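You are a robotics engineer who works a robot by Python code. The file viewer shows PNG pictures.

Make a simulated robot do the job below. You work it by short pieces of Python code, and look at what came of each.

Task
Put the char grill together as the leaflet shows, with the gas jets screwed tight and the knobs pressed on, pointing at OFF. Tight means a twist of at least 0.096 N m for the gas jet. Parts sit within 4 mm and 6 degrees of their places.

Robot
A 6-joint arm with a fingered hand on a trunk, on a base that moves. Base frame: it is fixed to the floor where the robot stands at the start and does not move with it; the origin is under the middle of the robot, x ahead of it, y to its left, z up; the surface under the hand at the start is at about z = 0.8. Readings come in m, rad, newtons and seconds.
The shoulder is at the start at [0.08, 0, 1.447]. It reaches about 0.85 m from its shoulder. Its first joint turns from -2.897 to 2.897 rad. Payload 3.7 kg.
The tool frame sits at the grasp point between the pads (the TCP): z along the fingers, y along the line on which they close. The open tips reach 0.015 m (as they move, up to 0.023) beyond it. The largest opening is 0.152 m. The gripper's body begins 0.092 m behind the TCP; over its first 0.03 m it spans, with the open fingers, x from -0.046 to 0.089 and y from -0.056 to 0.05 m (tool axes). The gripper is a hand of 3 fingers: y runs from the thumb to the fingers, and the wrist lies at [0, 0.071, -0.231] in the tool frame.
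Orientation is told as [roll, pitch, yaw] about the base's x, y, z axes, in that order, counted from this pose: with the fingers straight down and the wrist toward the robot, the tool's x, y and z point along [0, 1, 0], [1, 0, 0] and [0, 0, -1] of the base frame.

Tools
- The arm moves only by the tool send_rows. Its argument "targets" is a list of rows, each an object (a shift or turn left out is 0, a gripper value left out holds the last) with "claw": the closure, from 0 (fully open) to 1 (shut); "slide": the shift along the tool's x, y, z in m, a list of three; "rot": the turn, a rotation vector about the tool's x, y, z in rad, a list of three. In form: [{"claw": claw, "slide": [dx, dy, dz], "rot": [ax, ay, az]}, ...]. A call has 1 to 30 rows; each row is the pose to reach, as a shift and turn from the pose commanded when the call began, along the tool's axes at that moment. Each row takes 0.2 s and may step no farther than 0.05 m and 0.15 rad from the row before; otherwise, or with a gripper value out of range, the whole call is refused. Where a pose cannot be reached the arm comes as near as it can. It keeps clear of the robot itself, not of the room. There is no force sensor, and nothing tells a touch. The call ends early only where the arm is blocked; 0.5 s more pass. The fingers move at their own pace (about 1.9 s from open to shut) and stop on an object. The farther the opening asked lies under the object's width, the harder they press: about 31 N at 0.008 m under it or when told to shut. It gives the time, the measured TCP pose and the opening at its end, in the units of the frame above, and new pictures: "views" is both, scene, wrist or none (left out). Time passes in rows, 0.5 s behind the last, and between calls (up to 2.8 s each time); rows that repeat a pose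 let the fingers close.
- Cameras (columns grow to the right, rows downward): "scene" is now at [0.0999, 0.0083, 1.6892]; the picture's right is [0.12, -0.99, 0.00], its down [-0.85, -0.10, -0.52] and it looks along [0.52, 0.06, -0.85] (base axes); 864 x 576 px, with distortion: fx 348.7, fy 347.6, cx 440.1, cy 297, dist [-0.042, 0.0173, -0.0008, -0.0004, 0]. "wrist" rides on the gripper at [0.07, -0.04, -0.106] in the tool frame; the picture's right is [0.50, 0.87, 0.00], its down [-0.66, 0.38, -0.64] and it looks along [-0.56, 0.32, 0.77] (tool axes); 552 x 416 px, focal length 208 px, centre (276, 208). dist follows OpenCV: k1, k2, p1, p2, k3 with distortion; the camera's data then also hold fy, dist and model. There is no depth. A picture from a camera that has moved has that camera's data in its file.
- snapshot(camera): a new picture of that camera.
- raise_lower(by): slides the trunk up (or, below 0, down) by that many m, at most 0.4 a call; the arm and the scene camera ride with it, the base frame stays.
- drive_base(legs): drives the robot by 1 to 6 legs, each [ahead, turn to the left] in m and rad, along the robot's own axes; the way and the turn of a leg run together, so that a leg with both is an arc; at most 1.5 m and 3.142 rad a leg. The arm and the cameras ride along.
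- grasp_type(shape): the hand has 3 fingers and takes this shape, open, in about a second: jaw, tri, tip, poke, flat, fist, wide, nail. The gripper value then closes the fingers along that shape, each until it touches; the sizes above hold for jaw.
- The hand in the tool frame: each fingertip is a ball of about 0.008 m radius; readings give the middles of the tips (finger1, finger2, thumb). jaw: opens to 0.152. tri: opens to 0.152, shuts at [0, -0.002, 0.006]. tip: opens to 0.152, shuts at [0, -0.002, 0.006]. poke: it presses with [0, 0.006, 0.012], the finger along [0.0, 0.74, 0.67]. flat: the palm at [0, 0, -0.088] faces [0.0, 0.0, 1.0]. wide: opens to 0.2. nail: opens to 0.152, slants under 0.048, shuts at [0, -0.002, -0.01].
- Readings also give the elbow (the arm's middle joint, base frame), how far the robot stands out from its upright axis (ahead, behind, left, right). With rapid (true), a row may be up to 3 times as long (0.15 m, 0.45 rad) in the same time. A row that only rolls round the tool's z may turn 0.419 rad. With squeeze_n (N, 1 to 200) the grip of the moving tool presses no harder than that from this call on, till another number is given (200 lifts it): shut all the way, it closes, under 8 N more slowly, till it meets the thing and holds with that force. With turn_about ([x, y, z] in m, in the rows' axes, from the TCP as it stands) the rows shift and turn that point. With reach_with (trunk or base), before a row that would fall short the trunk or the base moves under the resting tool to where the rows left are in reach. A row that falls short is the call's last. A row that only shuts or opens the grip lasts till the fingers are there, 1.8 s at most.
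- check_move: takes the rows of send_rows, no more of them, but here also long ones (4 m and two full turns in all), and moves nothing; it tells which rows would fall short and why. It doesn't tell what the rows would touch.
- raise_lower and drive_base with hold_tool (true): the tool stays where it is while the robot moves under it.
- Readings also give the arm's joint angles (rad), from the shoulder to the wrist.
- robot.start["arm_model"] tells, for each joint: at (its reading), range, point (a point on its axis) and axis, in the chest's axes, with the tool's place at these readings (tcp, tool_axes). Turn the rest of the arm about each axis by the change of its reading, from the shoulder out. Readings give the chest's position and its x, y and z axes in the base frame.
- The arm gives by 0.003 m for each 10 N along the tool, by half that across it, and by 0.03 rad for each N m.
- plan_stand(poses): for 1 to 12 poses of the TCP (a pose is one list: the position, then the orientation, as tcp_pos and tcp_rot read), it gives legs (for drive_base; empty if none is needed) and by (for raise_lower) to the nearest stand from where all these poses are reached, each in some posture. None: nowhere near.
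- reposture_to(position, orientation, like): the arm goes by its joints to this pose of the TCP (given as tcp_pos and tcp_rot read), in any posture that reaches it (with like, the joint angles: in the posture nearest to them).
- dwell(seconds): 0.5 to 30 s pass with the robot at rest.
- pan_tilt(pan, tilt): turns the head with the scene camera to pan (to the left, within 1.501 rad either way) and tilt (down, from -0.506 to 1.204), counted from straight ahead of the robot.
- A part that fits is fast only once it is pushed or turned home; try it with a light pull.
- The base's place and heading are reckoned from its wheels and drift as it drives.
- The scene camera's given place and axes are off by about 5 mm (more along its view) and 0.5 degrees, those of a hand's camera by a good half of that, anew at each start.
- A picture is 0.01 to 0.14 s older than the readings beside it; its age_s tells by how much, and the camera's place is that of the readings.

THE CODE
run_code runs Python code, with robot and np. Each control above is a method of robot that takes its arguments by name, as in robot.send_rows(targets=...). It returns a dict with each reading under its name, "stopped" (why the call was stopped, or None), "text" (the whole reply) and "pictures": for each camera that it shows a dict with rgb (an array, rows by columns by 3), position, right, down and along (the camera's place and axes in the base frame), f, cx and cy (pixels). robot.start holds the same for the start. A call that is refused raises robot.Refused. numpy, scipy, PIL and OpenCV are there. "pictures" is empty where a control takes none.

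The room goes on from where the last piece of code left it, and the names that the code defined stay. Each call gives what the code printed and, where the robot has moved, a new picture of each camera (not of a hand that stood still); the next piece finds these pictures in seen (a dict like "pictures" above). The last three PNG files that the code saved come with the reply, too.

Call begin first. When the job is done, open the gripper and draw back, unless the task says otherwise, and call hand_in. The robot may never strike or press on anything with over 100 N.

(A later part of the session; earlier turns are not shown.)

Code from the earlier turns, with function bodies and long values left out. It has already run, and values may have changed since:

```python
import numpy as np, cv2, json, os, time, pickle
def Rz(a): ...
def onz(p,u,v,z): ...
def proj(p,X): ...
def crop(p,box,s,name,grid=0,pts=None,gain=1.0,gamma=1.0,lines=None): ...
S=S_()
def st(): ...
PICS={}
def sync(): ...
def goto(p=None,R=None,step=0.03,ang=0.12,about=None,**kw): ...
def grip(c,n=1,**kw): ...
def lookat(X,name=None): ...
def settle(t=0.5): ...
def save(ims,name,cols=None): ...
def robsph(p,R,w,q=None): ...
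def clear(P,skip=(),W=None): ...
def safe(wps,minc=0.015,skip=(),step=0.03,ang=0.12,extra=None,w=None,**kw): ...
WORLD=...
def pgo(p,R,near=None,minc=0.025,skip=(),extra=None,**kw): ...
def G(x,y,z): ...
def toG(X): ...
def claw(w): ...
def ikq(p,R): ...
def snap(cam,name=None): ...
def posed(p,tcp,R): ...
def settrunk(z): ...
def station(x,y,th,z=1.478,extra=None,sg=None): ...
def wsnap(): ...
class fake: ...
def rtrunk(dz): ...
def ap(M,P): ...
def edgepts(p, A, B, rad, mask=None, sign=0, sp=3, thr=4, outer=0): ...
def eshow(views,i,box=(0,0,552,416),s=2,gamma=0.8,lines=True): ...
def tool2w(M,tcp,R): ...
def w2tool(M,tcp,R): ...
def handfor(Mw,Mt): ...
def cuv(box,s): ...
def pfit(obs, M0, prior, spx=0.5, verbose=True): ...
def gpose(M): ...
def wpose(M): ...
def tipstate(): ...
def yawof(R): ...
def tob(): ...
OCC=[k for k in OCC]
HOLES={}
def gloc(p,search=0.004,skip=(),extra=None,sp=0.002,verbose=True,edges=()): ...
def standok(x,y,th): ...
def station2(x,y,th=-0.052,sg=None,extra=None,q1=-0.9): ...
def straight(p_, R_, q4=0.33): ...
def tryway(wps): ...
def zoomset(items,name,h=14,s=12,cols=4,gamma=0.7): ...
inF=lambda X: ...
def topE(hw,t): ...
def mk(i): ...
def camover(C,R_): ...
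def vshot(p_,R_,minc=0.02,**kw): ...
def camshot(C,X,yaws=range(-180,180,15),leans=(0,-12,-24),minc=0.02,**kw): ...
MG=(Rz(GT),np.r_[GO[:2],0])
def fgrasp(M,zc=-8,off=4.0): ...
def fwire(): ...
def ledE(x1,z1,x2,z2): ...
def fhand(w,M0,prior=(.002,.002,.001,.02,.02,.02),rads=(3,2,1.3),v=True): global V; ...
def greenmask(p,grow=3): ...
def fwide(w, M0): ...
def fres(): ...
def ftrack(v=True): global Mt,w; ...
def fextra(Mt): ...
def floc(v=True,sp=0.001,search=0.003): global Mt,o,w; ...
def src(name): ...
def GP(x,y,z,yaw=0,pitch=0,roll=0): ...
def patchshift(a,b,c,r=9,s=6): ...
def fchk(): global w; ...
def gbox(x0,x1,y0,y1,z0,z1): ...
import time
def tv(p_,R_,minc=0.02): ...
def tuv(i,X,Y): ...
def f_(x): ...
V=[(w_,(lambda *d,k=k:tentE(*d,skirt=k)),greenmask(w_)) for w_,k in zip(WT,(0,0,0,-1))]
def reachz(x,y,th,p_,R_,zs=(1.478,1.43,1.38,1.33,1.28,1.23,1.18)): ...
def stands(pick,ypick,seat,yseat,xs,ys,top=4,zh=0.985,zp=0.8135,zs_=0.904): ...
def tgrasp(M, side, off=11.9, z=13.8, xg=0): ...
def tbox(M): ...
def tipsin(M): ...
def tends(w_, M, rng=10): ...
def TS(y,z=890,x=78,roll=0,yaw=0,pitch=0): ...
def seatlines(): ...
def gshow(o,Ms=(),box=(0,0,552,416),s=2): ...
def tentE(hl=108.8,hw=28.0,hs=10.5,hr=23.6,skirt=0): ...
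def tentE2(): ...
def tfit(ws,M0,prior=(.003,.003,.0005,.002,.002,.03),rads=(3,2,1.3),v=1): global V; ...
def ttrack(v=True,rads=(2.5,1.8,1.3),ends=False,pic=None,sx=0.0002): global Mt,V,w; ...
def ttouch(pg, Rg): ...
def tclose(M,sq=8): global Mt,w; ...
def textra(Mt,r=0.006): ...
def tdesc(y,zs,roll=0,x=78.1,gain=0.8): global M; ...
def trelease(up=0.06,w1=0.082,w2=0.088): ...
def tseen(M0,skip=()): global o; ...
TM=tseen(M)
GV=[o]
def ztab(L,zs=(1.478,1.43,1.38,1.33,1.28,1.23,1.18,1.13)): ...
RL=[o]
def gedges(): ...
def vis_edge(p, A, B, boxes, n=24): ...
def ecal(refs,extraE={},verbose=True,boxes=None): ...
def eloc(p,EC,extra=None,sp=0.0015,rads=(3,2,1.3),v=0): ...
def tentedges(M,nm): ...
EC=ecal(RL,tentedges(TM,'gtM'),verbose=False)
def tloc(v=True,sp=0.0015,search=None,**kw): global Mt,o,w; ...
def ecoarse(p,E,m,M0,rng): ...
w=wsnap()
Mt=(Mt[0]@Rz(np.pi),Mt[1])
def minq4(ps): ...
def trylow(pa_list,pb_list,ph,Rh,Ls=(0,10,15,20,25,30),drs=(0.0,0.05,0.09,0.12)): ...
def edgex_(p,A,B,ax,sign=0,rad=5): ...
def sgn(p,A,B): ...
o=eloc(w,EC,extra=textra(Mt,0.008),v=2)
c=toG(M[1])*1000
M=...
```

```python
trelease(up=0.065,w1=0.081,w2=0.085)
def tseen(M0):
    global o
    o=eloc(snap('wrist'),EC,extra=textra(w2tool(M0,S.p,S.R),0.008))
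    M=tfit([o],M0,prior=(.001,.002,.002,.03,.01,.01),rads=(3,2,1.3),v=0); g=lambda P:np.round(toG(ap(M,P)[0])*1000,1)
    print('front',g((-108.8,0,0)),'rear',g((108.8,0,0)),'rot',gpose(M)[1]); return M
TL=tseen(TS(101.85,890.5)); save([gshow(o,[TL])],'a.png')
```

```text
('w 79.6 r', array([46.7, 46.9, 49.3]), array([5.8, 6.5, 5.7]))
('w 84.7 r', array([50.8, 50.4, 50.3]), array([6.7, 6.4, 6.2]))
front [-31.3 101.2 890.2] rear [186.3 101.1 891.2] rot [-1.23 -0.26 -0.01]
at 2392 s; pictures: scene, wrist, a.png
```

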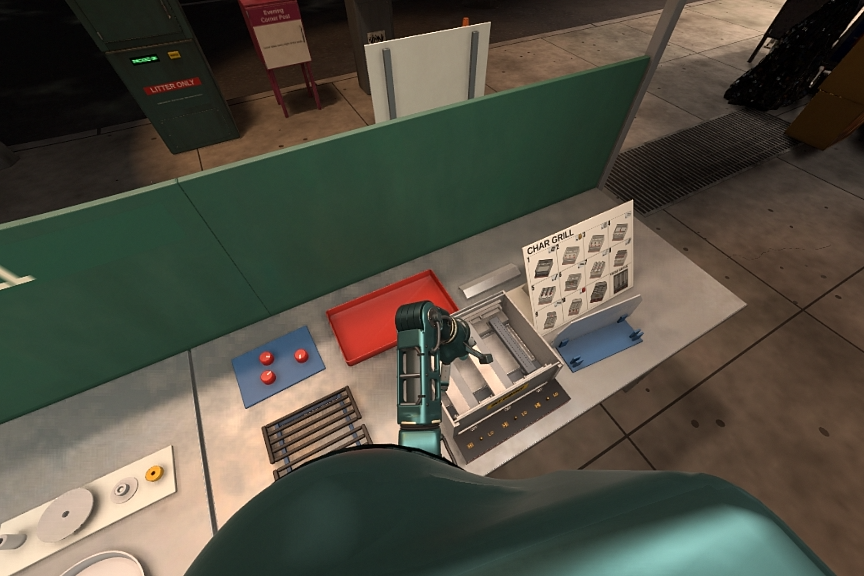

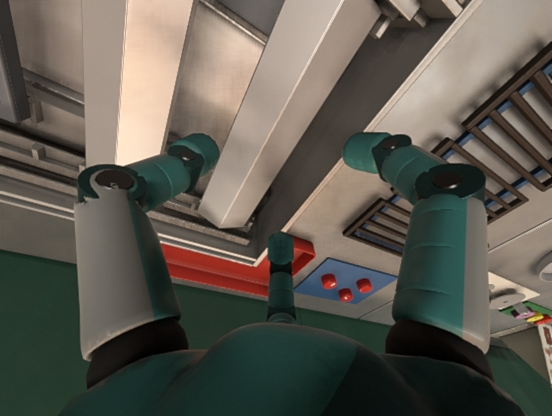

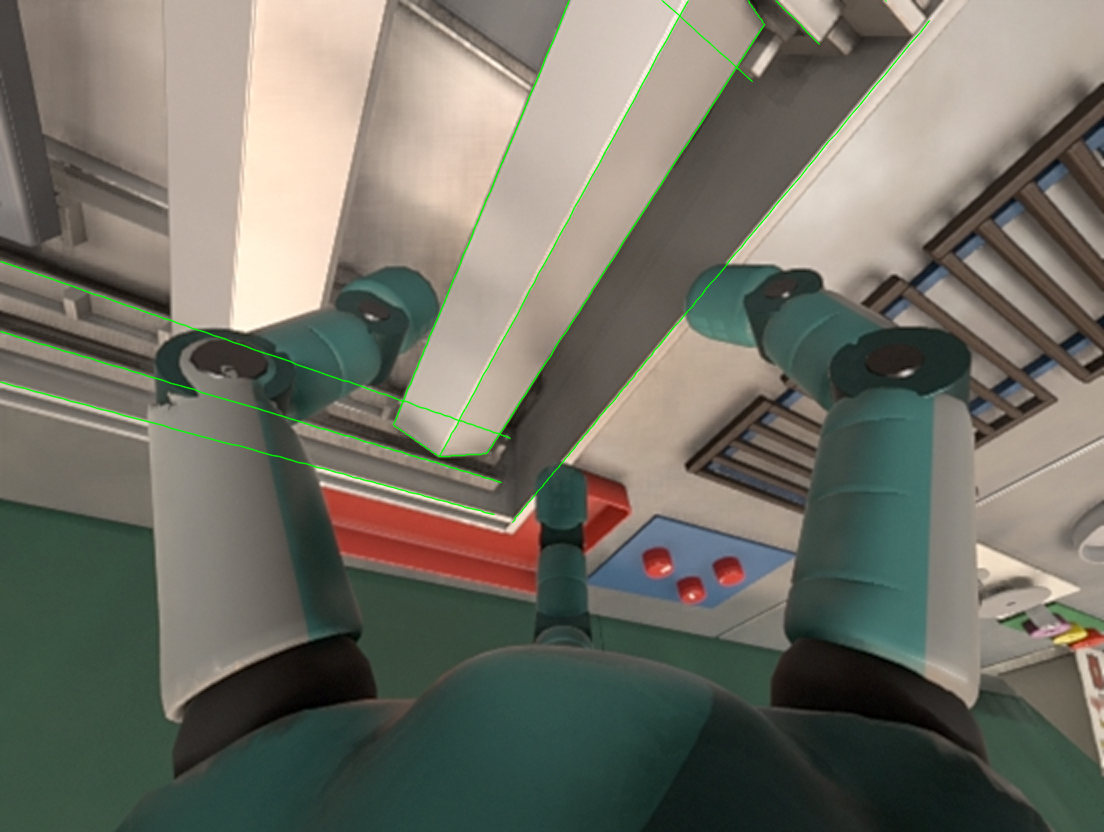

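```python
WORLD['gtL']=tbox(TL); OCC.append('gtL'); HL=HOLES.pop('gbL'); GV+=RL+[o]; ECL=EC
M0=(Rz(-1.616),np.array([0.829,-0.425,0.7998])); p=PICS['t3']; c1=cuv((320,15),7); c2_=cuv((290,180),7)
M=pfit([(p,(108.8,28,10.5),c1(90,110)),(p,(108.8,0,23.6),c1(358,100)),(p,(108.8,-28,10.5),c1(552,98)),(p,(-108.8,28,10.5),c2_(778-630,257)),(p,(-108.8,0,23.6),c2_(912-630,298)),(p,(-108.8,-28,10.5),c2_(1035-630,250))],M0,(.02,.02,.001,.002,.002,.05))
MC=tfit([PICS['t3'],PICS['t2']],M); print(wpose(MC)); WORLD['tentC']=tbox(MC)
save([eshow(V,0,s=1.5),eshow(V,1,s=1.5)],'a.png')
def standgrid(P,xs,ys,skip=('table','tentC'),w=0.096,top=6,zs=(1.478,1.43,1.38,1.33,1.28,1.23,1.18)):
    out=[]
    for x in xs:
        for y in ys:
            if x>0.335+0.052*(y-0.06)+0.035 or standok(x,y,-0.05)<0.015: continue
            for z in zs:
                with fake(x,y,-0.05,z):
                    q,m=ikq(*P)
                    if m<0.05 or q[3]<0.36: continue
                    c=clear(robsph(P[0],P[1],w,q),skip)
                    out.append((round(float(min(c[0],0.03)),3),round(float(m),2),round(float(x),3),round(float(y),3),z,c[1]))
    return sorted(out,reverse=True)[:top]
for side in (1,-1):
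    P=tgrasp(MC,side); print(side,yawof(P[1]),standgrid(P,np.arange(0.15,0.34,0.045),np.arange(-0.8,0.15,0.08)))
```

```text
pfit d [-2.7 -4.1 -0.4] [-0.03  0.    0.28] res [ 0.3 -0.3 -0.1  0.2 -0.2 -0.1 -0.2 -0.   0.6 -0.1 -0.3  0.6]
efit d [ 0.2 -0.   1. ] [-0.05 -0.01  0.05] dims [] sd [0.1 0.1 0.2] [0.09 0.11 0.1 ] []
(array([ 826.5, -429.2,  800.4]), array([  0.01,  -0.07, -92.26]))
1 -0.03938372091736158 [(-0.007, 0.08, 0.33, -0.48, 1.38, 'leaf')]
-1 3.1022089326724323 [(-0.029, 0.55, 0.33, -0.0, 1.18, 'leaf'), (-0.03, 0.69, 0.33, -0.0, 1.23, 'leaf'), (-0.031, 0.54, 0.33, -0.08, 1.23, 'leaf'), (-0.031, 0.47, 0.285, -0.08, 1.18, 'leaf'), (-0.031, 0.42, 0.33, -0.08, 1.18, 'gtM'), (-0.031, 0.31, 0.285, -0.16, 1.18, 'gR')]
at 2392 s; pictures: a.png
```

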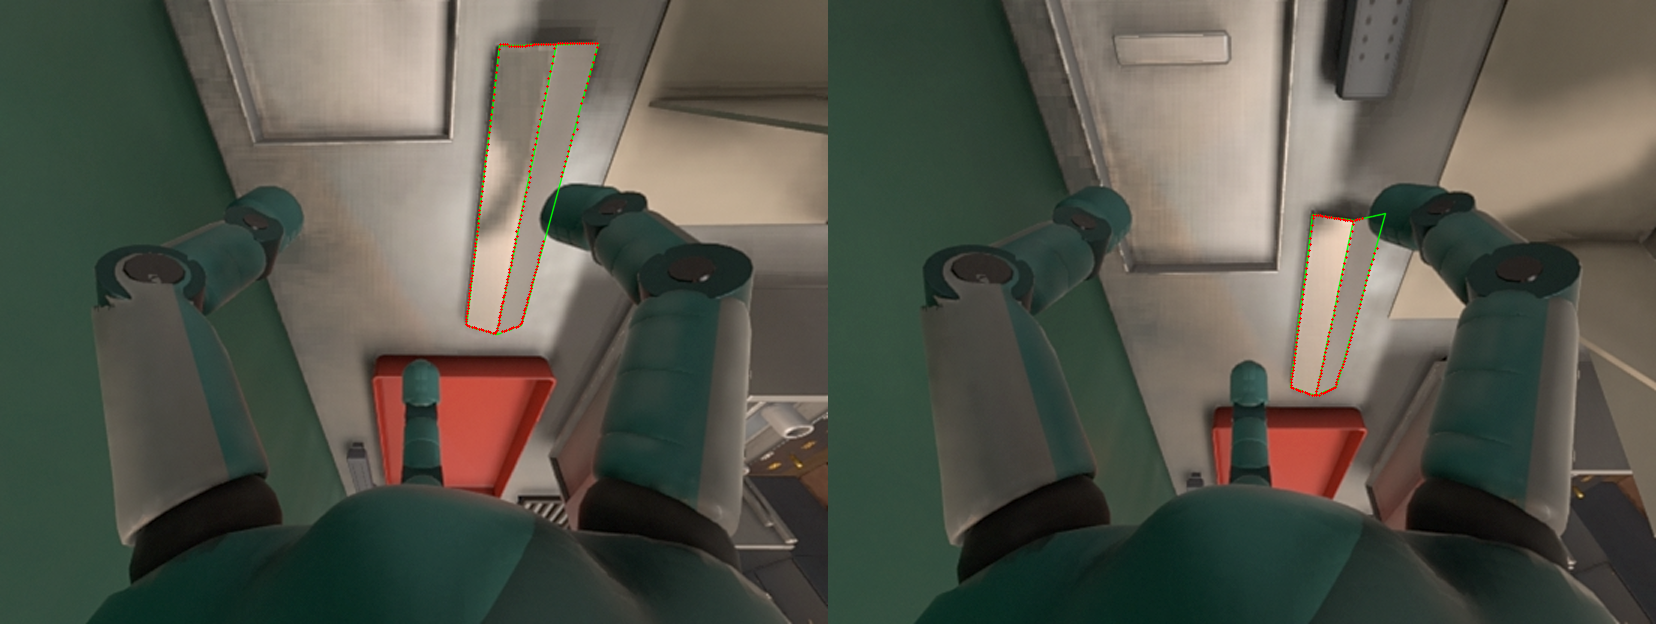

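```python
def tgraspk(M,side,k,off=11.9,z=14,xg=0):
    p_,R_=tgrasp(M,side,off,z,xg); return p_,Rz(np.radians(120*k))@R_
xs=np.arange(0.15,0.34,0.045); ys=np.arange(-0.8,0.15,0.08)
t0_=time.time()
for side,k,xg in ((-1,1,0),(-1,-1,0),(1,1,0),(1,-1,0),(-1,0,-55)):
    P=tgraspk(MC,side,k,xg=xg); print(side,k,xg,round(np.degrees(yawof(P[1]))),standgrid(P,xs,ys,top=4))
print(time.time()-t0_)
```

```text
-1 1 0 -62 [(-0.012, 0.45, 0.33, -0.64, 1.43, 'leaf'), (-0.02, 0.18, 0.33, -0.24, 1.38, 'leaf'), (-0.031, 0.46, 0.33, -0.56, 1.43, 'leaf'), (-0.031, 0.28, 0.33, -0.4, 1.43, 'leaf')]
-1 -1 0 58 [(0.008, 0.54, 0.33, -0.08, 1.33, 'leafback'), (0.008, 0.52, 0.33, -0.16, 1.38, 'leafback'), (0.008, 0.52, 0.33, -0.24, 1.43, 'leafback'), (0.008, 0.48, 0.285, -0.16, 1.33, 'leafback')]
1 1 0 118 [(0.003, 0.85, 0.285, -0.24, 1.38, 'leafback'), (0.003, 0.84, 0.24, -0.24, 1.33, 'leafback'), (0.003, 0.82, 0.285, -0.32, 1.38, 'leafback'), (0.003, 0.76, 0.33, -0.24, 1.43, 'leafback')]
1 -1 0 -122 [(-0.022, 0.42, 0.33, -0.64, 1.478, 'leaf'), (-0.026, 0.09, 0.33, -0.08, 1.18, 'leaf'), (-0.03, 0.39, 0.285, -0.32, 1.43, 'leaf'), (-0.031, 0.49, 0.33, -0.24, 1.43, 'leaf')]
-1 0 -55 178 [(0.006, 0.78, 0.33, -0.0, 1.33, 'leaf'), (0.006, 0.73, 0.33, -0.08, 1.43, 'leaf'), (0.006, 0.73, 0.33, -0.16, 1.478, 'leaf'), (0.006, 0.69, 0.33, 0.08, 1.23, 'leaf')]
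30.527209281921387
at 2392 s; pictures: none, as the robot has not moved
```

```python
goto(S.pc+[0,0,0.03]); station(0.0,-0.16,-0.05,sg=1)
ztab((('Rhi',np.r_[G(0.078,-0.115,0)[:2],0.975],-93),('R',np.r_[G(0.078,-0.115,0)[:2],0.904],-93)),zs=(1.478,1.45,1.43,1.41,1.39,1.37))
```

```text
[[0.0, 1.071], [-0.365, 0.0], [0.0, -1.06]] (np.float64(0.044948376598581155), 'legL')
reloc: 1224 of 1379, median 0.29 px, base shift [12.6 -4.8] turn -0.0000
t 2410.2 p [0.4198 0.1413 1.2666] rpy [ 0.91   0.228 -1.568] w 0.0848 q [-0.909  0.293  0.     2.457 -0.01  -1.499  2.203] chest [-0.0057 -0.1653  1.4764] base [-0.0057 -0.1653 -0.0134]
Rhi [(1.478, 0.14, 0.17), (1.45, 0.26, 0.63), (1.43, 0.18, 0.75), (1.41, 0.12, 0.84), (1.39, 0.06, 0.91), (1.37, 0.01, 0.97)]
R [(1.39, 0.31, 0.54), (1.37, 0.22, 0.69)]
at 2410 s; pictures: scene, wrist
```

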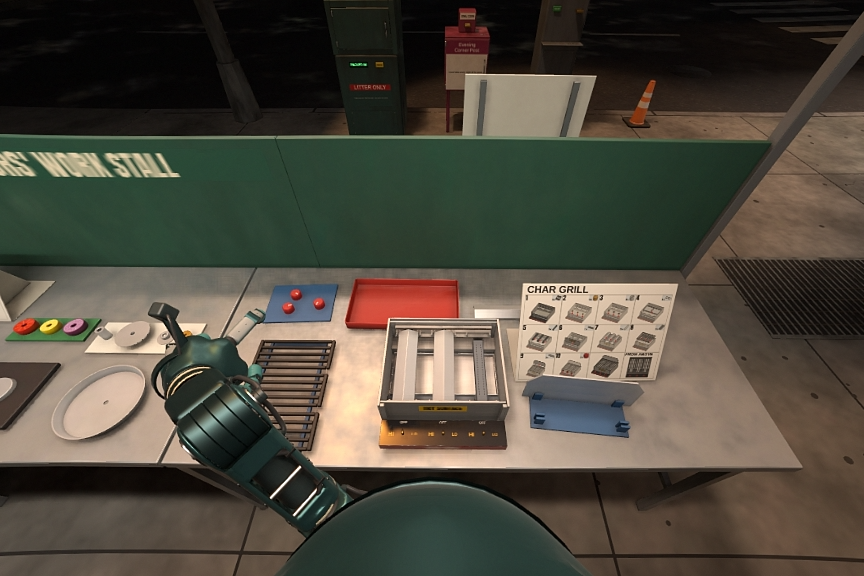

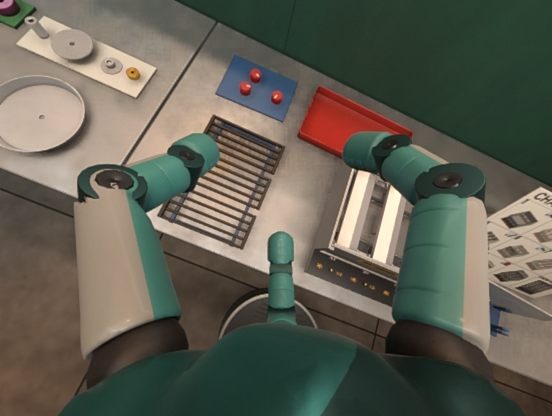

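```python
grip(claw(0.070),1); settrunk(1.44)
Mt0=w2tool(TS(0),*tgrasp(TS(0),-1,off=13.5,z=15.5))
p_,R_=handfor(TS(-100.5,961,roll=-3.5),Mt0)
pgo(p_,R_,minc=0.015); settle(); o=gloc(snap('wrist'),search=0.004); RR=[o]; st()
rtrunk(-0.036); bto_=None; o=gloc(snap('wrist'),search=0.004); RR.append(o); print(gpose(tool2w(Mt0,o['tcp'],o['R'])))
rtrunk(-0.020); o=gloc(snap('wrist'),search=0.004); RR.append(o); print(gpose(tool2w(Mt0,o['tcp'],o['R']))); st()
rtrunk(0.07)
save([gshow(RR[1],[TM]),gshow(RR[2],[TM])],'a.png')
```

```text
gloc ['gbR#44'] med 0.07 shift [ 0.1 -0.5  0.1 -0.  -0.  -2. ] sd [0.22 0.22 0.39]
t 2417.9 p [ 0.576  -0.3139  0.9746] rpy [ 0.004 -0.058 -1.619] w 0.07 q [ 0.377  0.829  0.     0.775  0.616 -1.794  1.311] chest [-0.005  -0.1641  1.4415] base [-0.005  -0.1641 -0.0134]
gloc ['gbR#44'] med 0.09 shift [ 0.3 -0.2  0.4  0.   0.  -2.2] sd [0.16 0.16 0.32]
(array([ 79.1, -99.9, 922.6]), array([-3.32, -0.23,  0.02]))
gloc ['gbR#44'] med 0.09 shift [ 1.2  0.   0.7  0.1  0.2 -2.4] sd [0.13 0.13 0.28]
(array([  78.6, -100.1,  902.9]), array([-3.32, -0.22,  0.01]))
t 2420.7 p [ 0.5732 -0.3138  0.9188] rpy [ 0.004 -0.058 -1.619] w 0.07 q [ 0.375  0.827  0.     0.771  0.614 -1.791  1.307] chest [-0.0054 -0.1653  1.3874] base [-0.0054 -0.1653 -0.0134]
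trunk short 0.0656000000000001
at 2423 s; pictures: scene, wrist
```

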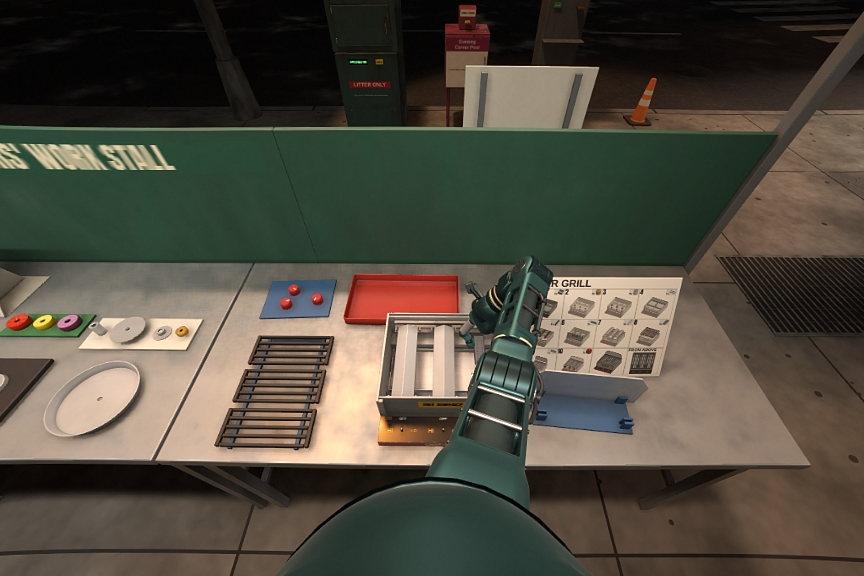

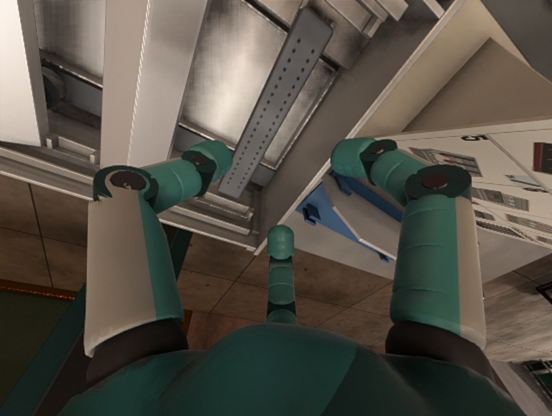

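```python
exE=tentedges(TM,'gtM'); 
exE.update({'nb1':[np.array([197.5,-152,934.5]),np.array([197.5,-110,934.5]),0],'ng':[np.array([188.9,-139,917.5]),np.array([188.9,-90,917.5]),0],'nb2':[np.array([201,-152,934.5]),np.array([201,-110,934.5]),0]})
ECR=ecal(RR,exE); print(); EC=ECR
for r_ in RR:
  for sh in ((0.002,-0.002),(-0.0025,0.001)):
    pp=posed(r_,r_['tcp']+[*sh,0],r_['R']); e_=eloc(pp,EC,rads=(2,1.3),extra=textra(Mt0,0.008)); print(np.round((e_['tcp']-r_['tcp'])*1000,2),e_['F'])
  if r_ is RR[1]: a_=eshow(eloc.V,0,s=1.6)
save([a_,eshow(eloc.V,0,s=1.6)],'a.png')
```

```text
rtl sg 1 d 0.0 rms 0.12 n 66  | rgl sg 1 d 0.2 rms 0.09 n 37  | rbw sg 1 d 0.3 rms 0.26 n 16  | ftl sg -1 d 1.0 rms 0.14 n 102  | fgl sg -1 d -0.8 rms 0.24 n 195  | fp1 sg -1 d 0.7 rms 0.10 n 205  | fp2 sg 1 d -0.4 rms 0.22 n 200  | R1 sg 1 d 0.6 rms 0.19 n 214  | R2 sg -1 d 0.6 rms 0.28 n 194  | gtM0 sg 1 d -0.4 rms 0.47 n 352 X | gtM1 sg -1 d 0.8 rms 0.14 n 112  | gtM2 sg 1 d 0.0 rms 1.05 n 288 X | ng sg 1 d 0.2 rms 0.07 n 26  | 
[0.02 0.03 0.04] ['7 edges']
[-0.14  0.07  0.  ] ['7 edges']
[ 0.11 -0.03 -0.02] ['9 edges']
[ 0.1  -0.02 -0.01] ['9 edges']
[ 0.03 -0.05 -0.02] ['10 edges']
[ 0.02 -0.05 -0.02] ['10 edges']
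at 2423 s; pictures: a.png
```

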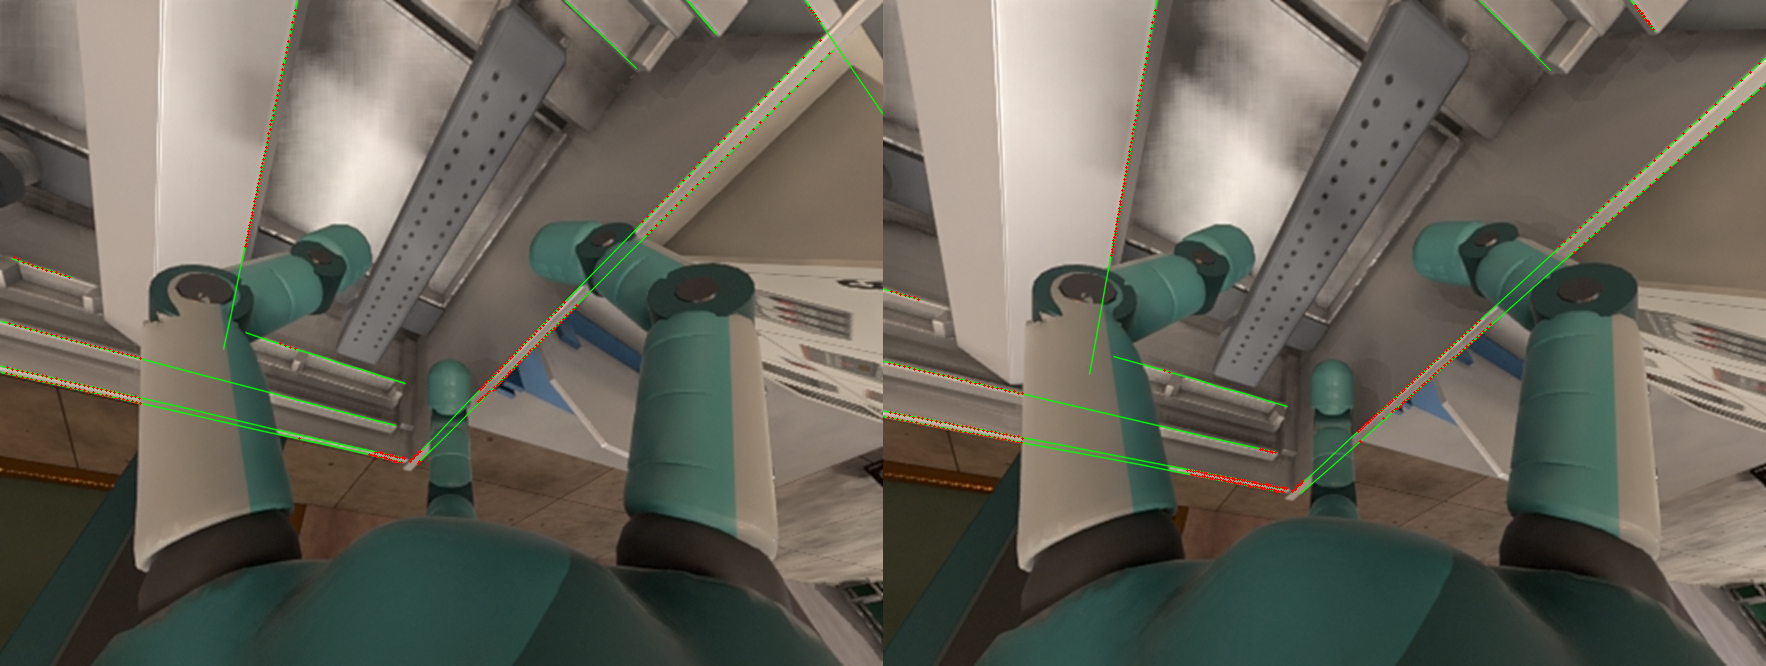

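```python
GV+=RR; settrunk(1.478); grip(claw(0.096),1)
print(standok(0.32,-0.15,-0.05)); station2(0.32,-0.15,-0.05,sg=-1); st()
def chk(P,z,w=0.096,skip=('table','tentC')):
    with fake(S.base[0],S.base[1],S.base[2],z):
        q,m=ikq(*P); c=clear(robsph(P[0],P[1],w,q),skip); return (z,round(float(m),2),round(float(q[3]),2),round(float(c[0]),3),c[1])
MC2=(Rz(np.radians(-92.3+58)),np.array([0.90,-0.405,0.8]))
for nm,P in (('slide0',tgraspk(MC,-1,-1)),('slide1',tgraspk(MC2,-1,-1)),('pick',tgrasp(MC2,-1))):
    print(nm,round(np.degrees(yawof(P[1]))),[c for c in (chk(P,z) for z in (1.478,1.43,1.38,1.33,1.28,1.23)) if c[1]>0])
```

```text
0.07203026582941048
[[0.0, 0.113], [0.207, 0.0], [0.0, -0.15]] (np.float64(0.1787280504742688), 'table')
reloc: 1221 of 1420, median 0.40 px, base shift [0.5 0.9] turn 0.0003
rest [ 0.12  -0.004] -0.033617376469038195
[[np.float64(0.12003988164992613), 0]] ((np.float64(0.07158143585175504), 'table'), array([ 0.3199, -0.1531, -0.0591]))
reloc: 613 of 754, median 0.48 px, base shift [-0.3  0.1] turn -0.0008
t 2442.6 p [0.6501 0.2337 1.2699] rpy [-0.904   0.225  -2.9905] w 0.0944 q [-0.894  0.302  0.     2.454  0.007 -1.508 -2.203] chest [ 0.3195 -0.1528  1.4797] base [ 0.3195 -0.1528 -0.0607]
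t 2442.6 p [0.6501 0.2337 1.2699] rpy [-0.904   0.225  -2.9905] w 0.0944 q [-0.894  0.302  0.     2.454  0.007 -1.508 -2.203] chest [ 0.3195 -0.1528  1.4797] base [ 0.3195 -0.1528 -0.0607]
slide0 58 [(1.38, 0.47, 0.5, 0.008, 'leafback'), (1.33, 0.37, 0.89, 0.008, 'leafback'), (1.28, 0.21, 1.1, 0.008, 'leafback'), (1.23, 0.09, 1.24, -0.005, 'gB')]
slide1 116 [(1.38, 0.41, 0.44, 0.058, 'leafback'), (1.33, 0.73, 0.87, 0.058, 'leafback'), (1.28, 0.63, 1.08, 0.029, 'gB'), (1.23, 0.55, 1.23, -0.006, 'gB')]
pick -124 [(1.28, 0.49, 0.52, -0.019, 'leaf'), (1.23, 0.33, 0.8, -0.01, 'leaf')]
at 2443 s; pictures: scene, wrist
```

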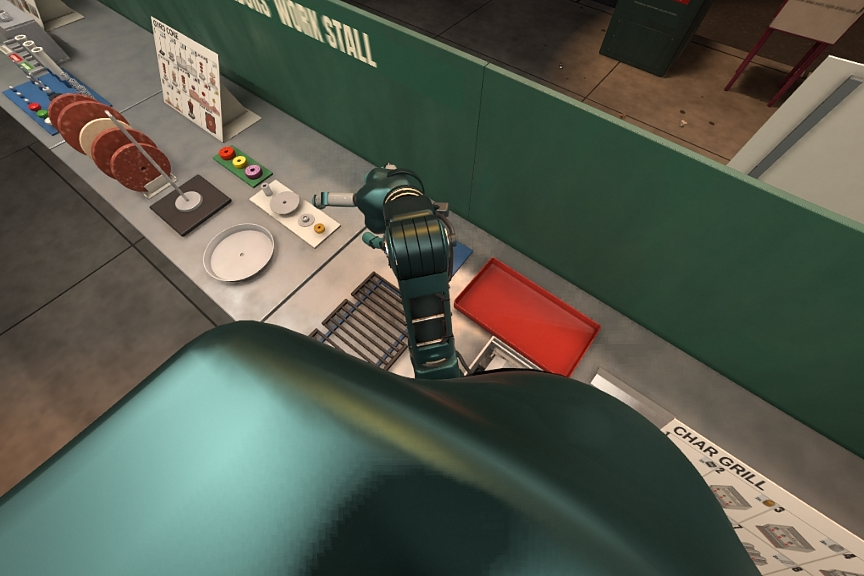

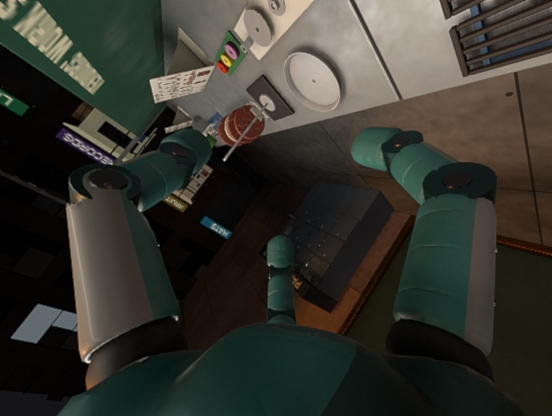

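```python
res=[]
for th in (-20,0,15,30,45):
    for x in (0.90,0.94):
        hy=0.109*abs(np.cos(np.radians(th)))+0.028*abs(np.sin(np.radians(th)))
        y=-0.295-hy
        M2=(Rz(np.radians(-92.3+th)),np.array([x,y,0.8]))
        for side in (-1,):
            c=[chk(tgrasp(M2,side),z) for z in (1.40,1.36,1.32,1.28,1.24)]; c=[a for a in c if a[1]>0.1 and a[2]>0.4]
            s_=[chk(tgraspk(M2,-1,-1),z) for z in (1.36,1.33,1.30)]
            print(th,x,round(y,3),side,sorted(c,key=lambda a:-a[3])[:2],'| slide',s_)
```

```text
-20 0.9 -0.407 -1 [] | slide [(1.36, -1.0, -0.1, 0.053, 'red'), (1.33, -1.0, -0.1, 0.053, 'red'), (1.3, -1.0, 0.02, 0.053, 'red')]
-20 0.94 -0.407 -1 [] | slide [(1.36, -1.0, -0.1, 0.043, 'wall'), (1.33, -1.0, -0.1, 0.043, 'wall'), (1.3, -1.0, -0.1, 0.043, 'wall')]
0 0.9 -0.404 -1 [(1.28, 0.37, 1.21, 0.02, 'leaf'), (1.32, 0.43, 1.06, 0.018, 'leaf')] | slide [(1.36, -1.0, -0.1, 0.062, 'red'), (1.33, -1.0, -0.1, 0.062, 'red'), (1.3, -1.0, 0.59, 0.062, 'red')]
0 0.94 -0.404 -1 [(1.28, 0.38, 0.95, 0.035, 'leaf'), (1.32, 0.45, 0.75, 0.03, 'leaf')] | slide [(1.36, -1.0, -0.1, 0.04, 'wall'), (1.33, -1.0, -0.1, 0.04, 'wall'), (1.3, -1.0, -0.1, 0.04, 'wall')]
15 0.9 -0.408 -1 [(1.24, 0.61, 1.23, 0.007, 'gB'), (1.28, 0.68, 1.11, 0.005, 'leaf')] | slide [(1.36, -1.0, -0.1, 0.079, 'red'), (1.33, -1.0, 0.58, 0.079, 'red'), (1.3, 0.51, 0.55, 0.079, 'red')]
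15 0.94 -0.408 -1 [(1.24, 0.64, 0.97, 0.022, 'gB'), (1.28, 0.72, 0.82, 0.017, 'leaf')] | slide [(1.36, -1.0, -0.1, 0.042, 'wall'), (1.33, -1.0, -0.1, 0.042, 'wall'), (1.3, -1.0, -0.1, 0.042, 'wall')]
30 0.9 -0.403 -1 [(1.24, 0.53, 1.12, 0.001, 'leaf'), (1.28, 0.64, 0.99, -0.004, 'leaf')] | slide [(1.36, -1.0, 0.3, 0.076, 'leafback'), (1.33, 0.56, 0.59, 0.076, 'leafback'), (1.3, 0.64, 0.79, 0.063, 'gB')]
30 0.94 -0.403 -1 [(1.24, 0.67, 0.83, 0.014, 'leaf'), (1.28, 0.59, 0.63, 0.007, 'leaf')] | slide [(1.36, -1.0, -0.1, 0.048, 'wall'), (1.33, -1.0, -0.1, 0.048, 'wall'), (1.3, -1.0, -0.16, 0.048, 'wall')]
45 0.9 -0.392 -1 [(1.24, 0.42, 1.02, 0.001, 'leaf'), (1.28, 0.53, 0.87, -0.003, 'leaf')] | slide [(1.36, 0.57, 0.6, 0.068, 'red'), (1.33, 0.79, 0.82, 0.068, 'red'), (1.3, 0.72, 0.97, 0.046, 'gB')]
45 0.94 -0.392 -1 [(1.24, 0.59, 0.66, 0.011, 'leaf')] | slide [(1.36, -1.0, -0.1, 0.058, 'wall'), (1.33, -1.0, 0.6, 0.058, 'wall'), (1.3, 0.47, 0.51, 0.058, 'wall')]
at 2443 s; pictures: none, as the robot has not moved
```

```python
MC2=(MC[0],np.array([0.93,-0.412,0.8]))
for nm,P in (('slide0',tgraspk(MC,1,1)),('slide1',tgraspk(MC2,1,1)),('pick',tgrasp(MC2,-1))):
    print(nm,round(np.degrees(yawof(P[1]))),[c for c in (chk(P,z,w=0.09) for z in (1.40,1.36,1.33,1.30,1.27)) if c[1]>0])
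grip(claw(0.090),1)
pg,Rg=tgraspk(MC,1,1)
pgo(pg+[0,0,0.21],Rg,minc=0.025); settle(); st()
print([ (z,chk((pg+[0,0,0.21-(1.478-z)],Rg),z,w=0.09)) for z in (1.44,1.40,1.36,1.32)])
```

```text
slide0 118 [(1.4, 0.7, 0.86, 0.006, 'leafback'), (1.36, 0.6, 1.08, 0.006, 'leafback'), (1.33, 0.54, 1.2, 0.006, 'leafback'), (1.3, 0.49, 1.31, 0.006, 'leafback'), (1.27, 0.45, 1.4, 0.006, 'leafback')]
slide1 118 [(1.3, 0.47, 0.51, 0.054, 'wall'), (1.27, 0.69, 0.72, 0.054, 'wall')]
pick 178 [(1.36, 0.44, 0.48, 0.02, 'leaf'), (1.33, 0.49, 0.75, 0.02, 'leaf'), (1.3, 0.42, 0.91, 0.024, 'leaf'), (1.27, 0.38, 1.03, 0.027, 'leaf')]
t 2449.5 p [ 0.8386 -0.4279  1.0249] rpy [-0.005  -0.002   2.0545] w 0.0897 q [ 0.414  0.517  0.     1.4   -0.386 -1.333 -2.552] chest [ 0.3194 -0.1528  1.4797] base [ 0.3194 -0.1528 -0.0607]
[(1.44, (1.44, 0.45, 1.4, 0.042, 'leaf')), (1.4, (1.4, 0.45, 1.4, 0.052, 'leaf')), (1.36, (1.36, 0.45, 1.4, 0.049, 'leaf')), (1.32, (1.32, 0.45, 1.4, 0.035, 'leaf'))]
at 2449 s; pictures: scene, wrist
```

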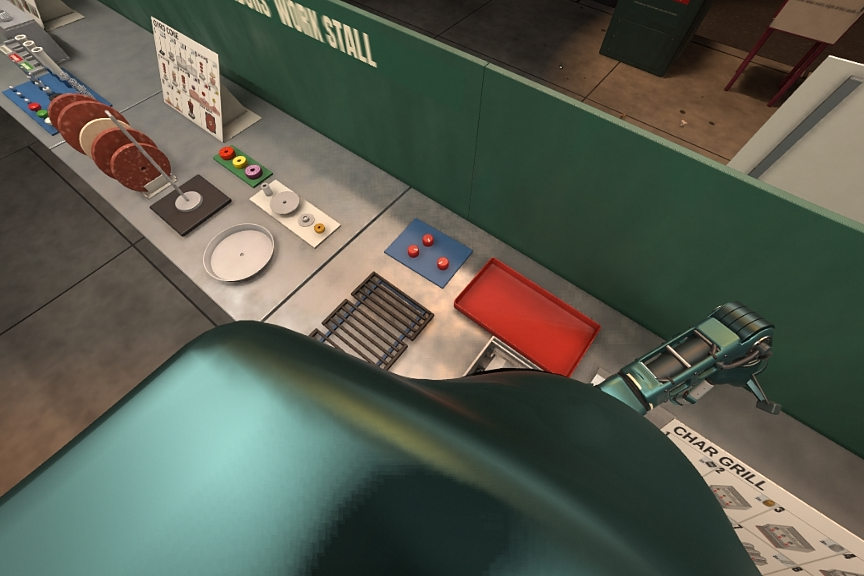

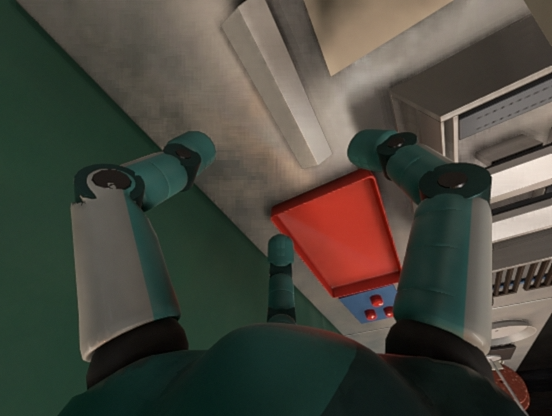

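```python
w=wsnap(); M1=tfit([w],MC,rads=(4,3,1.5)); print(wpose(M1))
rtrunk(-0.17); settle(); sync(); w=wsnap(); M1=tfit([w],M1); print(wpose(M1),tipsin(M1)); st()
save([eshow(V,0)],'a.png')
```

```text
efit d [ 2.4  1.4 -1. ] [-0.04  0.01 -0.42] dims [] sd [0.2 0.2 0.4] [0.11 0.11 0.17] []
(array([ 828.9, -427.8,  799.4]), array([  0.  ,  -0.12, -92.68]))
efit d [ 0.4 -0.   0.9] [0.06 0.01 0.17] dims [] sd [0.1 0.1 0.2] [0.11 0.11 0.1 ] []
(array([ 829.3, -427.9,  800.4]), array([ -0.01,  -0.05, -92.51])) [[0.5, -43.1, 49.3], [-46.3, 36.1, 49.1], [47.2, 37.3, 49.4]]
t 2453.1 p [ 0.8392 -0.4286  0.8557] rpy [-0.005  -0.002   2.0545] w 0.0897 q [ 0.414  0.515  0.     1.396 -0.386 -1.328 -2.548] chest [ 0.3195 -0.1532  1.3112] base [ 0.3195 -0.1532 -0.0607]
at 2453 s; pictures: scene, wrist, a.png
```

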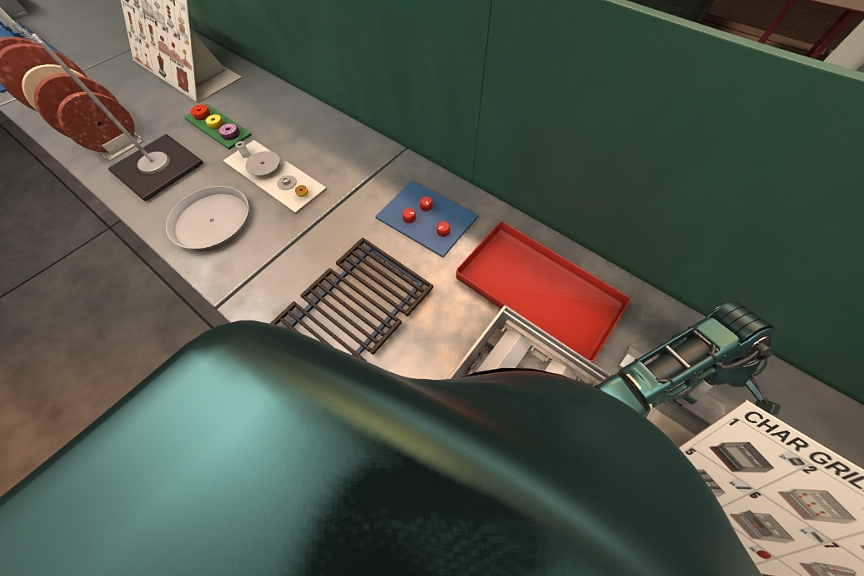

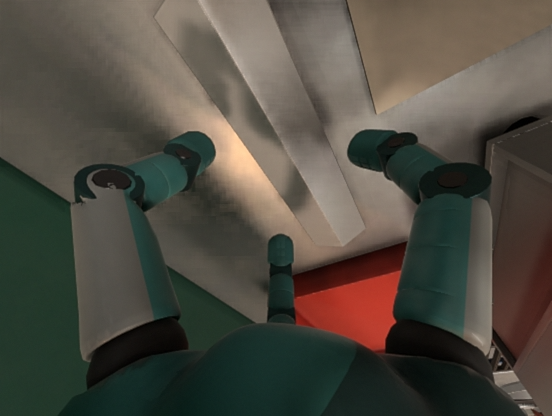

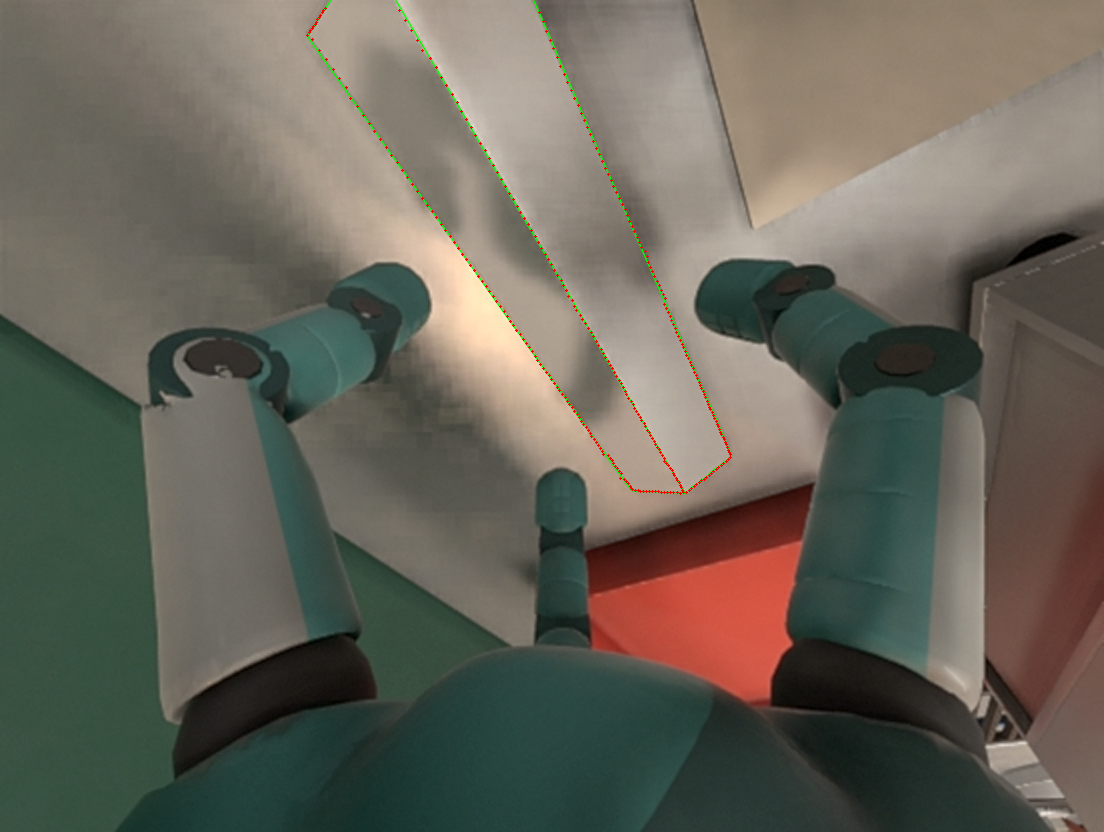

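```python
MC=(M1[0],np.r_[M1[1][:2],0.80]); print('foot',np.round((onz(w,376,113,0.802)-MC[1])@MC[0]*1000,1))
pg,Rg=tgraspk(MC,1,1,off=13,z=13.6)
goto(pg+[0,0,0.055],Rg); rtrunk(-0.03); print(tipsin(MC))
ttouch(pg,Rg); print(tipsin(MC)); goto(S.pc+[0,0,0.0018]); grip(claw(0.079),2,squeeze_n=5); print(tipstate(),tipsin(MC))
w=wsnap(); M1=tfit([w],MC,v=0); Mt=w2tool(M1,w['tcp'],w['R'])
d=np.array([0.10,0.012,0])
for f in (0.2,0.4,0.4):
    safe([(S.pc+d*f,S.Rc)],minc=0.003,skip=('table','tentC'),step=0.008); ttrack(sx=0.002); print(S.q[3],S.p[2])
save([eshow(V,0)],'a.png')
```

```text
foot [ -4.7 -65.9   2. ]
[[-1.4, -39.3, 31.2], [-48.2, 39.9, 29.9], [45.3, 41.2, 30.8]]
touch dz 0.0005 [1.8 0.9 1.4]
[[-2.0, -42.1, 8.6], [-48.2, 38.5, 8.9], [43.5, 37.7, 8.6]]
('w 79.3 r', array([47.1, 47.3, 47.7]), array([6.4, 5.4, 4.9])) [[-2.0, -37.2, 9.8], [-43.6, 32.8, 10.5], [38.7, 34.5, 11.0]]
w 80.1 r pose [ 846.  -425.2  798.6] [  0.01   0.31 -93.29] tips [[0.4, -35.3, 11.0], [-44.1, 36.1, 10.6], [39.1, 37.8, 11.9]] [89, 108, 124, 21, 23]
1.272 0.8147
w 79.0 r pose [ 888.7 -421.3  799.5] [  0.21   0.43 -92.34] tips [[-1.1, -36.8, 10.8], [-42.4, 35.3, 11.2], [39.3, 36.5, 12.3]] [87, 105, 125, 1, 21, 23]
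1.023 0.8163
w 79.8 r pose [ 929.2 -415.4  798.9] [  0.15   0.47 -92.14] tips [[-2.2, -35.7, 11.9], [-43.8, 36.0, 11.0], [39.1, 36.1, 12.4]] [85, 106, 125, 3, 21, 23]
0.661 0.8159
at 2464 s; pictures: scene, wrist, a.png
```

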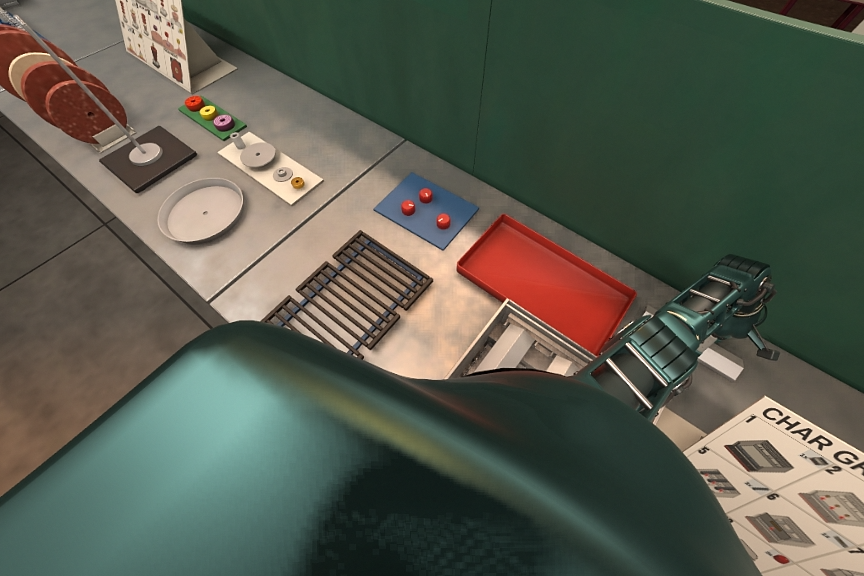

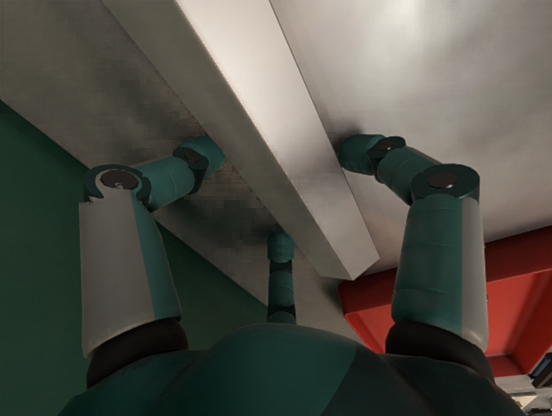

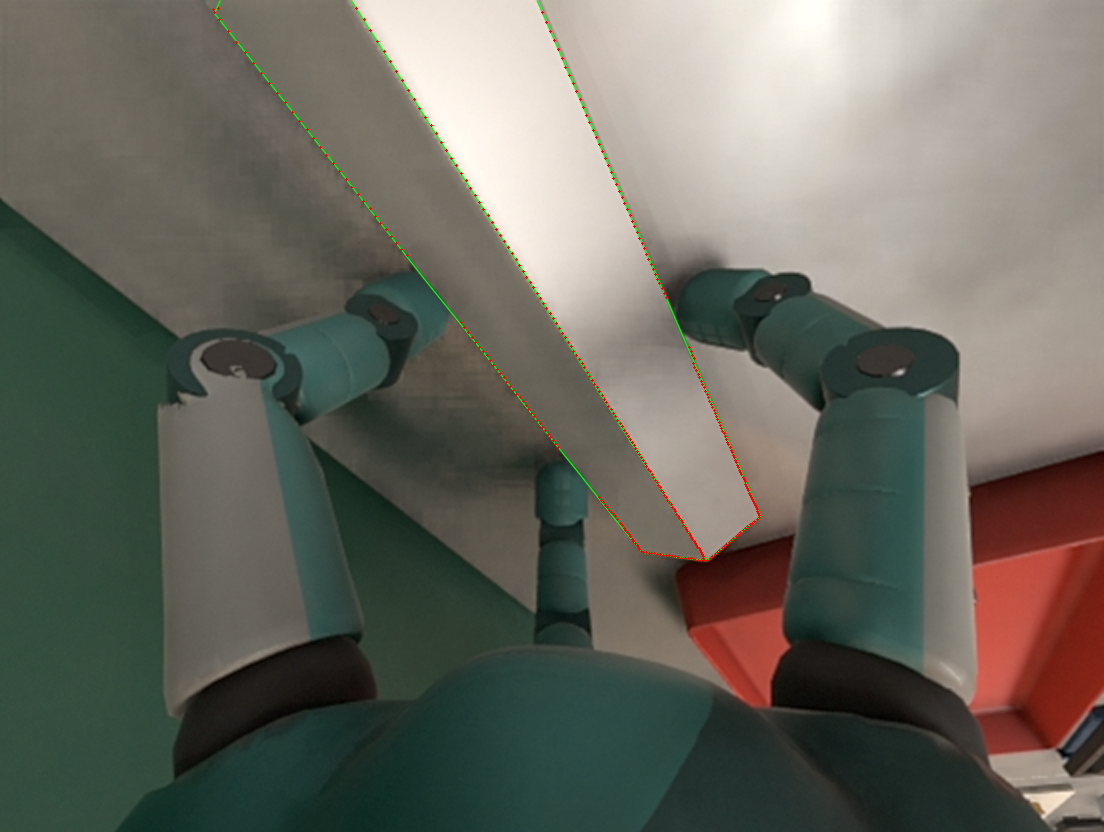

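```python
MC=tool2w(Mt,w['tcp'],w['R']); MC=(Rz(np.arctan2(MC[0][1,0],MC[0][0,0])),np.r_[MC[1][:2],0.7998]); WORLD['tentC']=tbox(MC)
grip(claw(0.096),2,squeeze_n=200); goto(S.pc+[0,0,0.04]); rtrunk(1.478-S.chest[2]); sync()
pg,Rg=tgrasp(MC,-1,z=13.6)
pgo(pg+[0,0,0.24],Rg,minc=0.025); settle(); st()
print([chk((pg+[0,0,0.24-(1.478-z)],Rg),z) for z in (1.44,1.40,1.36,1.32,1.28)],chk((pg,Rg),1.28))
```

```text
t 2479.8 p [ 0.9156 -0.4161  1.0545] rpy [0.001  0.     3.1025] w 0.097 q [ 0.461  0.724  0.     1.127  0.321 -1.227  2.649] chest [ 0.3186 -0.153   1.4777] base [ 0.3186 -0.153  -0.0607]
[(1.44, 0.35, 1.11, 0.05, 'wall'), (1.4, 0.35, 1.11, 0.05, 'wall'), (1.36, 0.35, 1.11, 0.046, 'leaf'), (1.32, 0.35, 1.11, 0.025, 'leaf'), (1.28, 0.35, 1.11, 0.017, 'leaf')] (1.28, 0.41, 0.97, 0.023, 'leaf')
at 2480 s; pictures: scene, wrist
```

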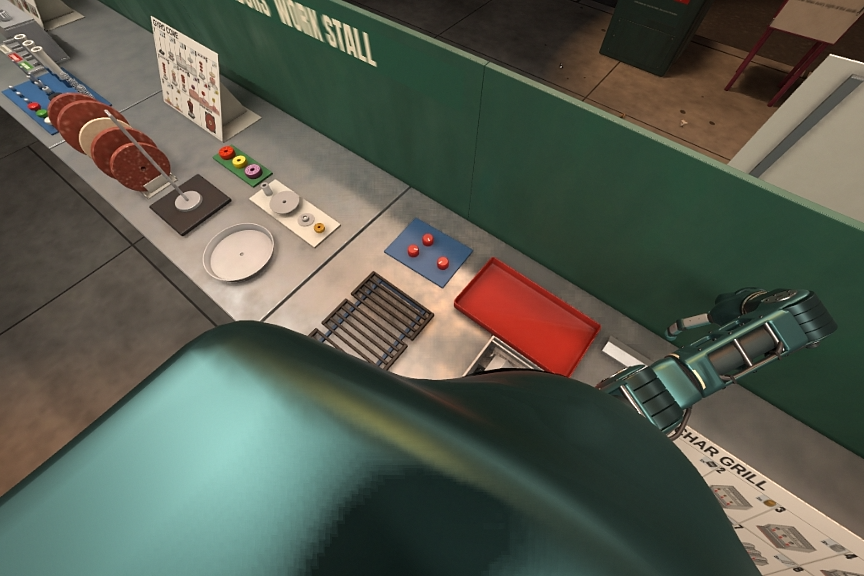

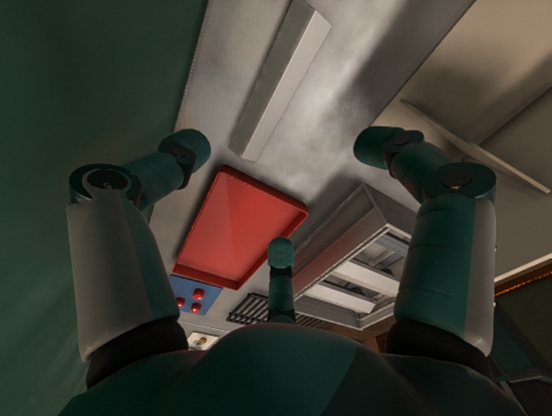

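```python
goto(S.pc+[0.004,0.012,-0.03]); rtrunk(-0.15); sync(); st(); print(chk((S.pc,S.Rc),S.chest[2]))
s_=lookat([0.78,-0.42,1.05]); w=wsnap(); M1=tfit([w],MC,rads=(4,3,1.5)); print(wpose(M1))
c=proj(s_,np.array([[0.7225,-0.418,1.065]]))[0]
save([crop(s_,(c[0]-130,c[1]-130,c[0]+130,c[1]+90),4,None,gamma=0.7,pts=c)],'a.png')
```

```text
t 2483.4 p [ 0.9204 -0.404   0.8754] rpy [0.001  0.     3.1025] w 0.097 q [ 0.435  0.703  0.     1.052  0.318 -1.127  2.642] chest [ 0.3194 -0.1537  1.3301] base [ 0.3194 -0.1537 -0.0607]
(np.float64(1.3301), 0.36, 1.05, 0.029, 'leaf')
efit d [-0.3 -1.4  0.2] [-0.01  0.04 -0.29] dims [] sd [0.1 0.5 0.4] [0.11 0.11 0.1 ] []
(array([ 928.8, -416.8,  800. ]), array([ -0.04,  -0.01, -92.43]))
at 2485 s; pictures: scene, wrist, a.png
```

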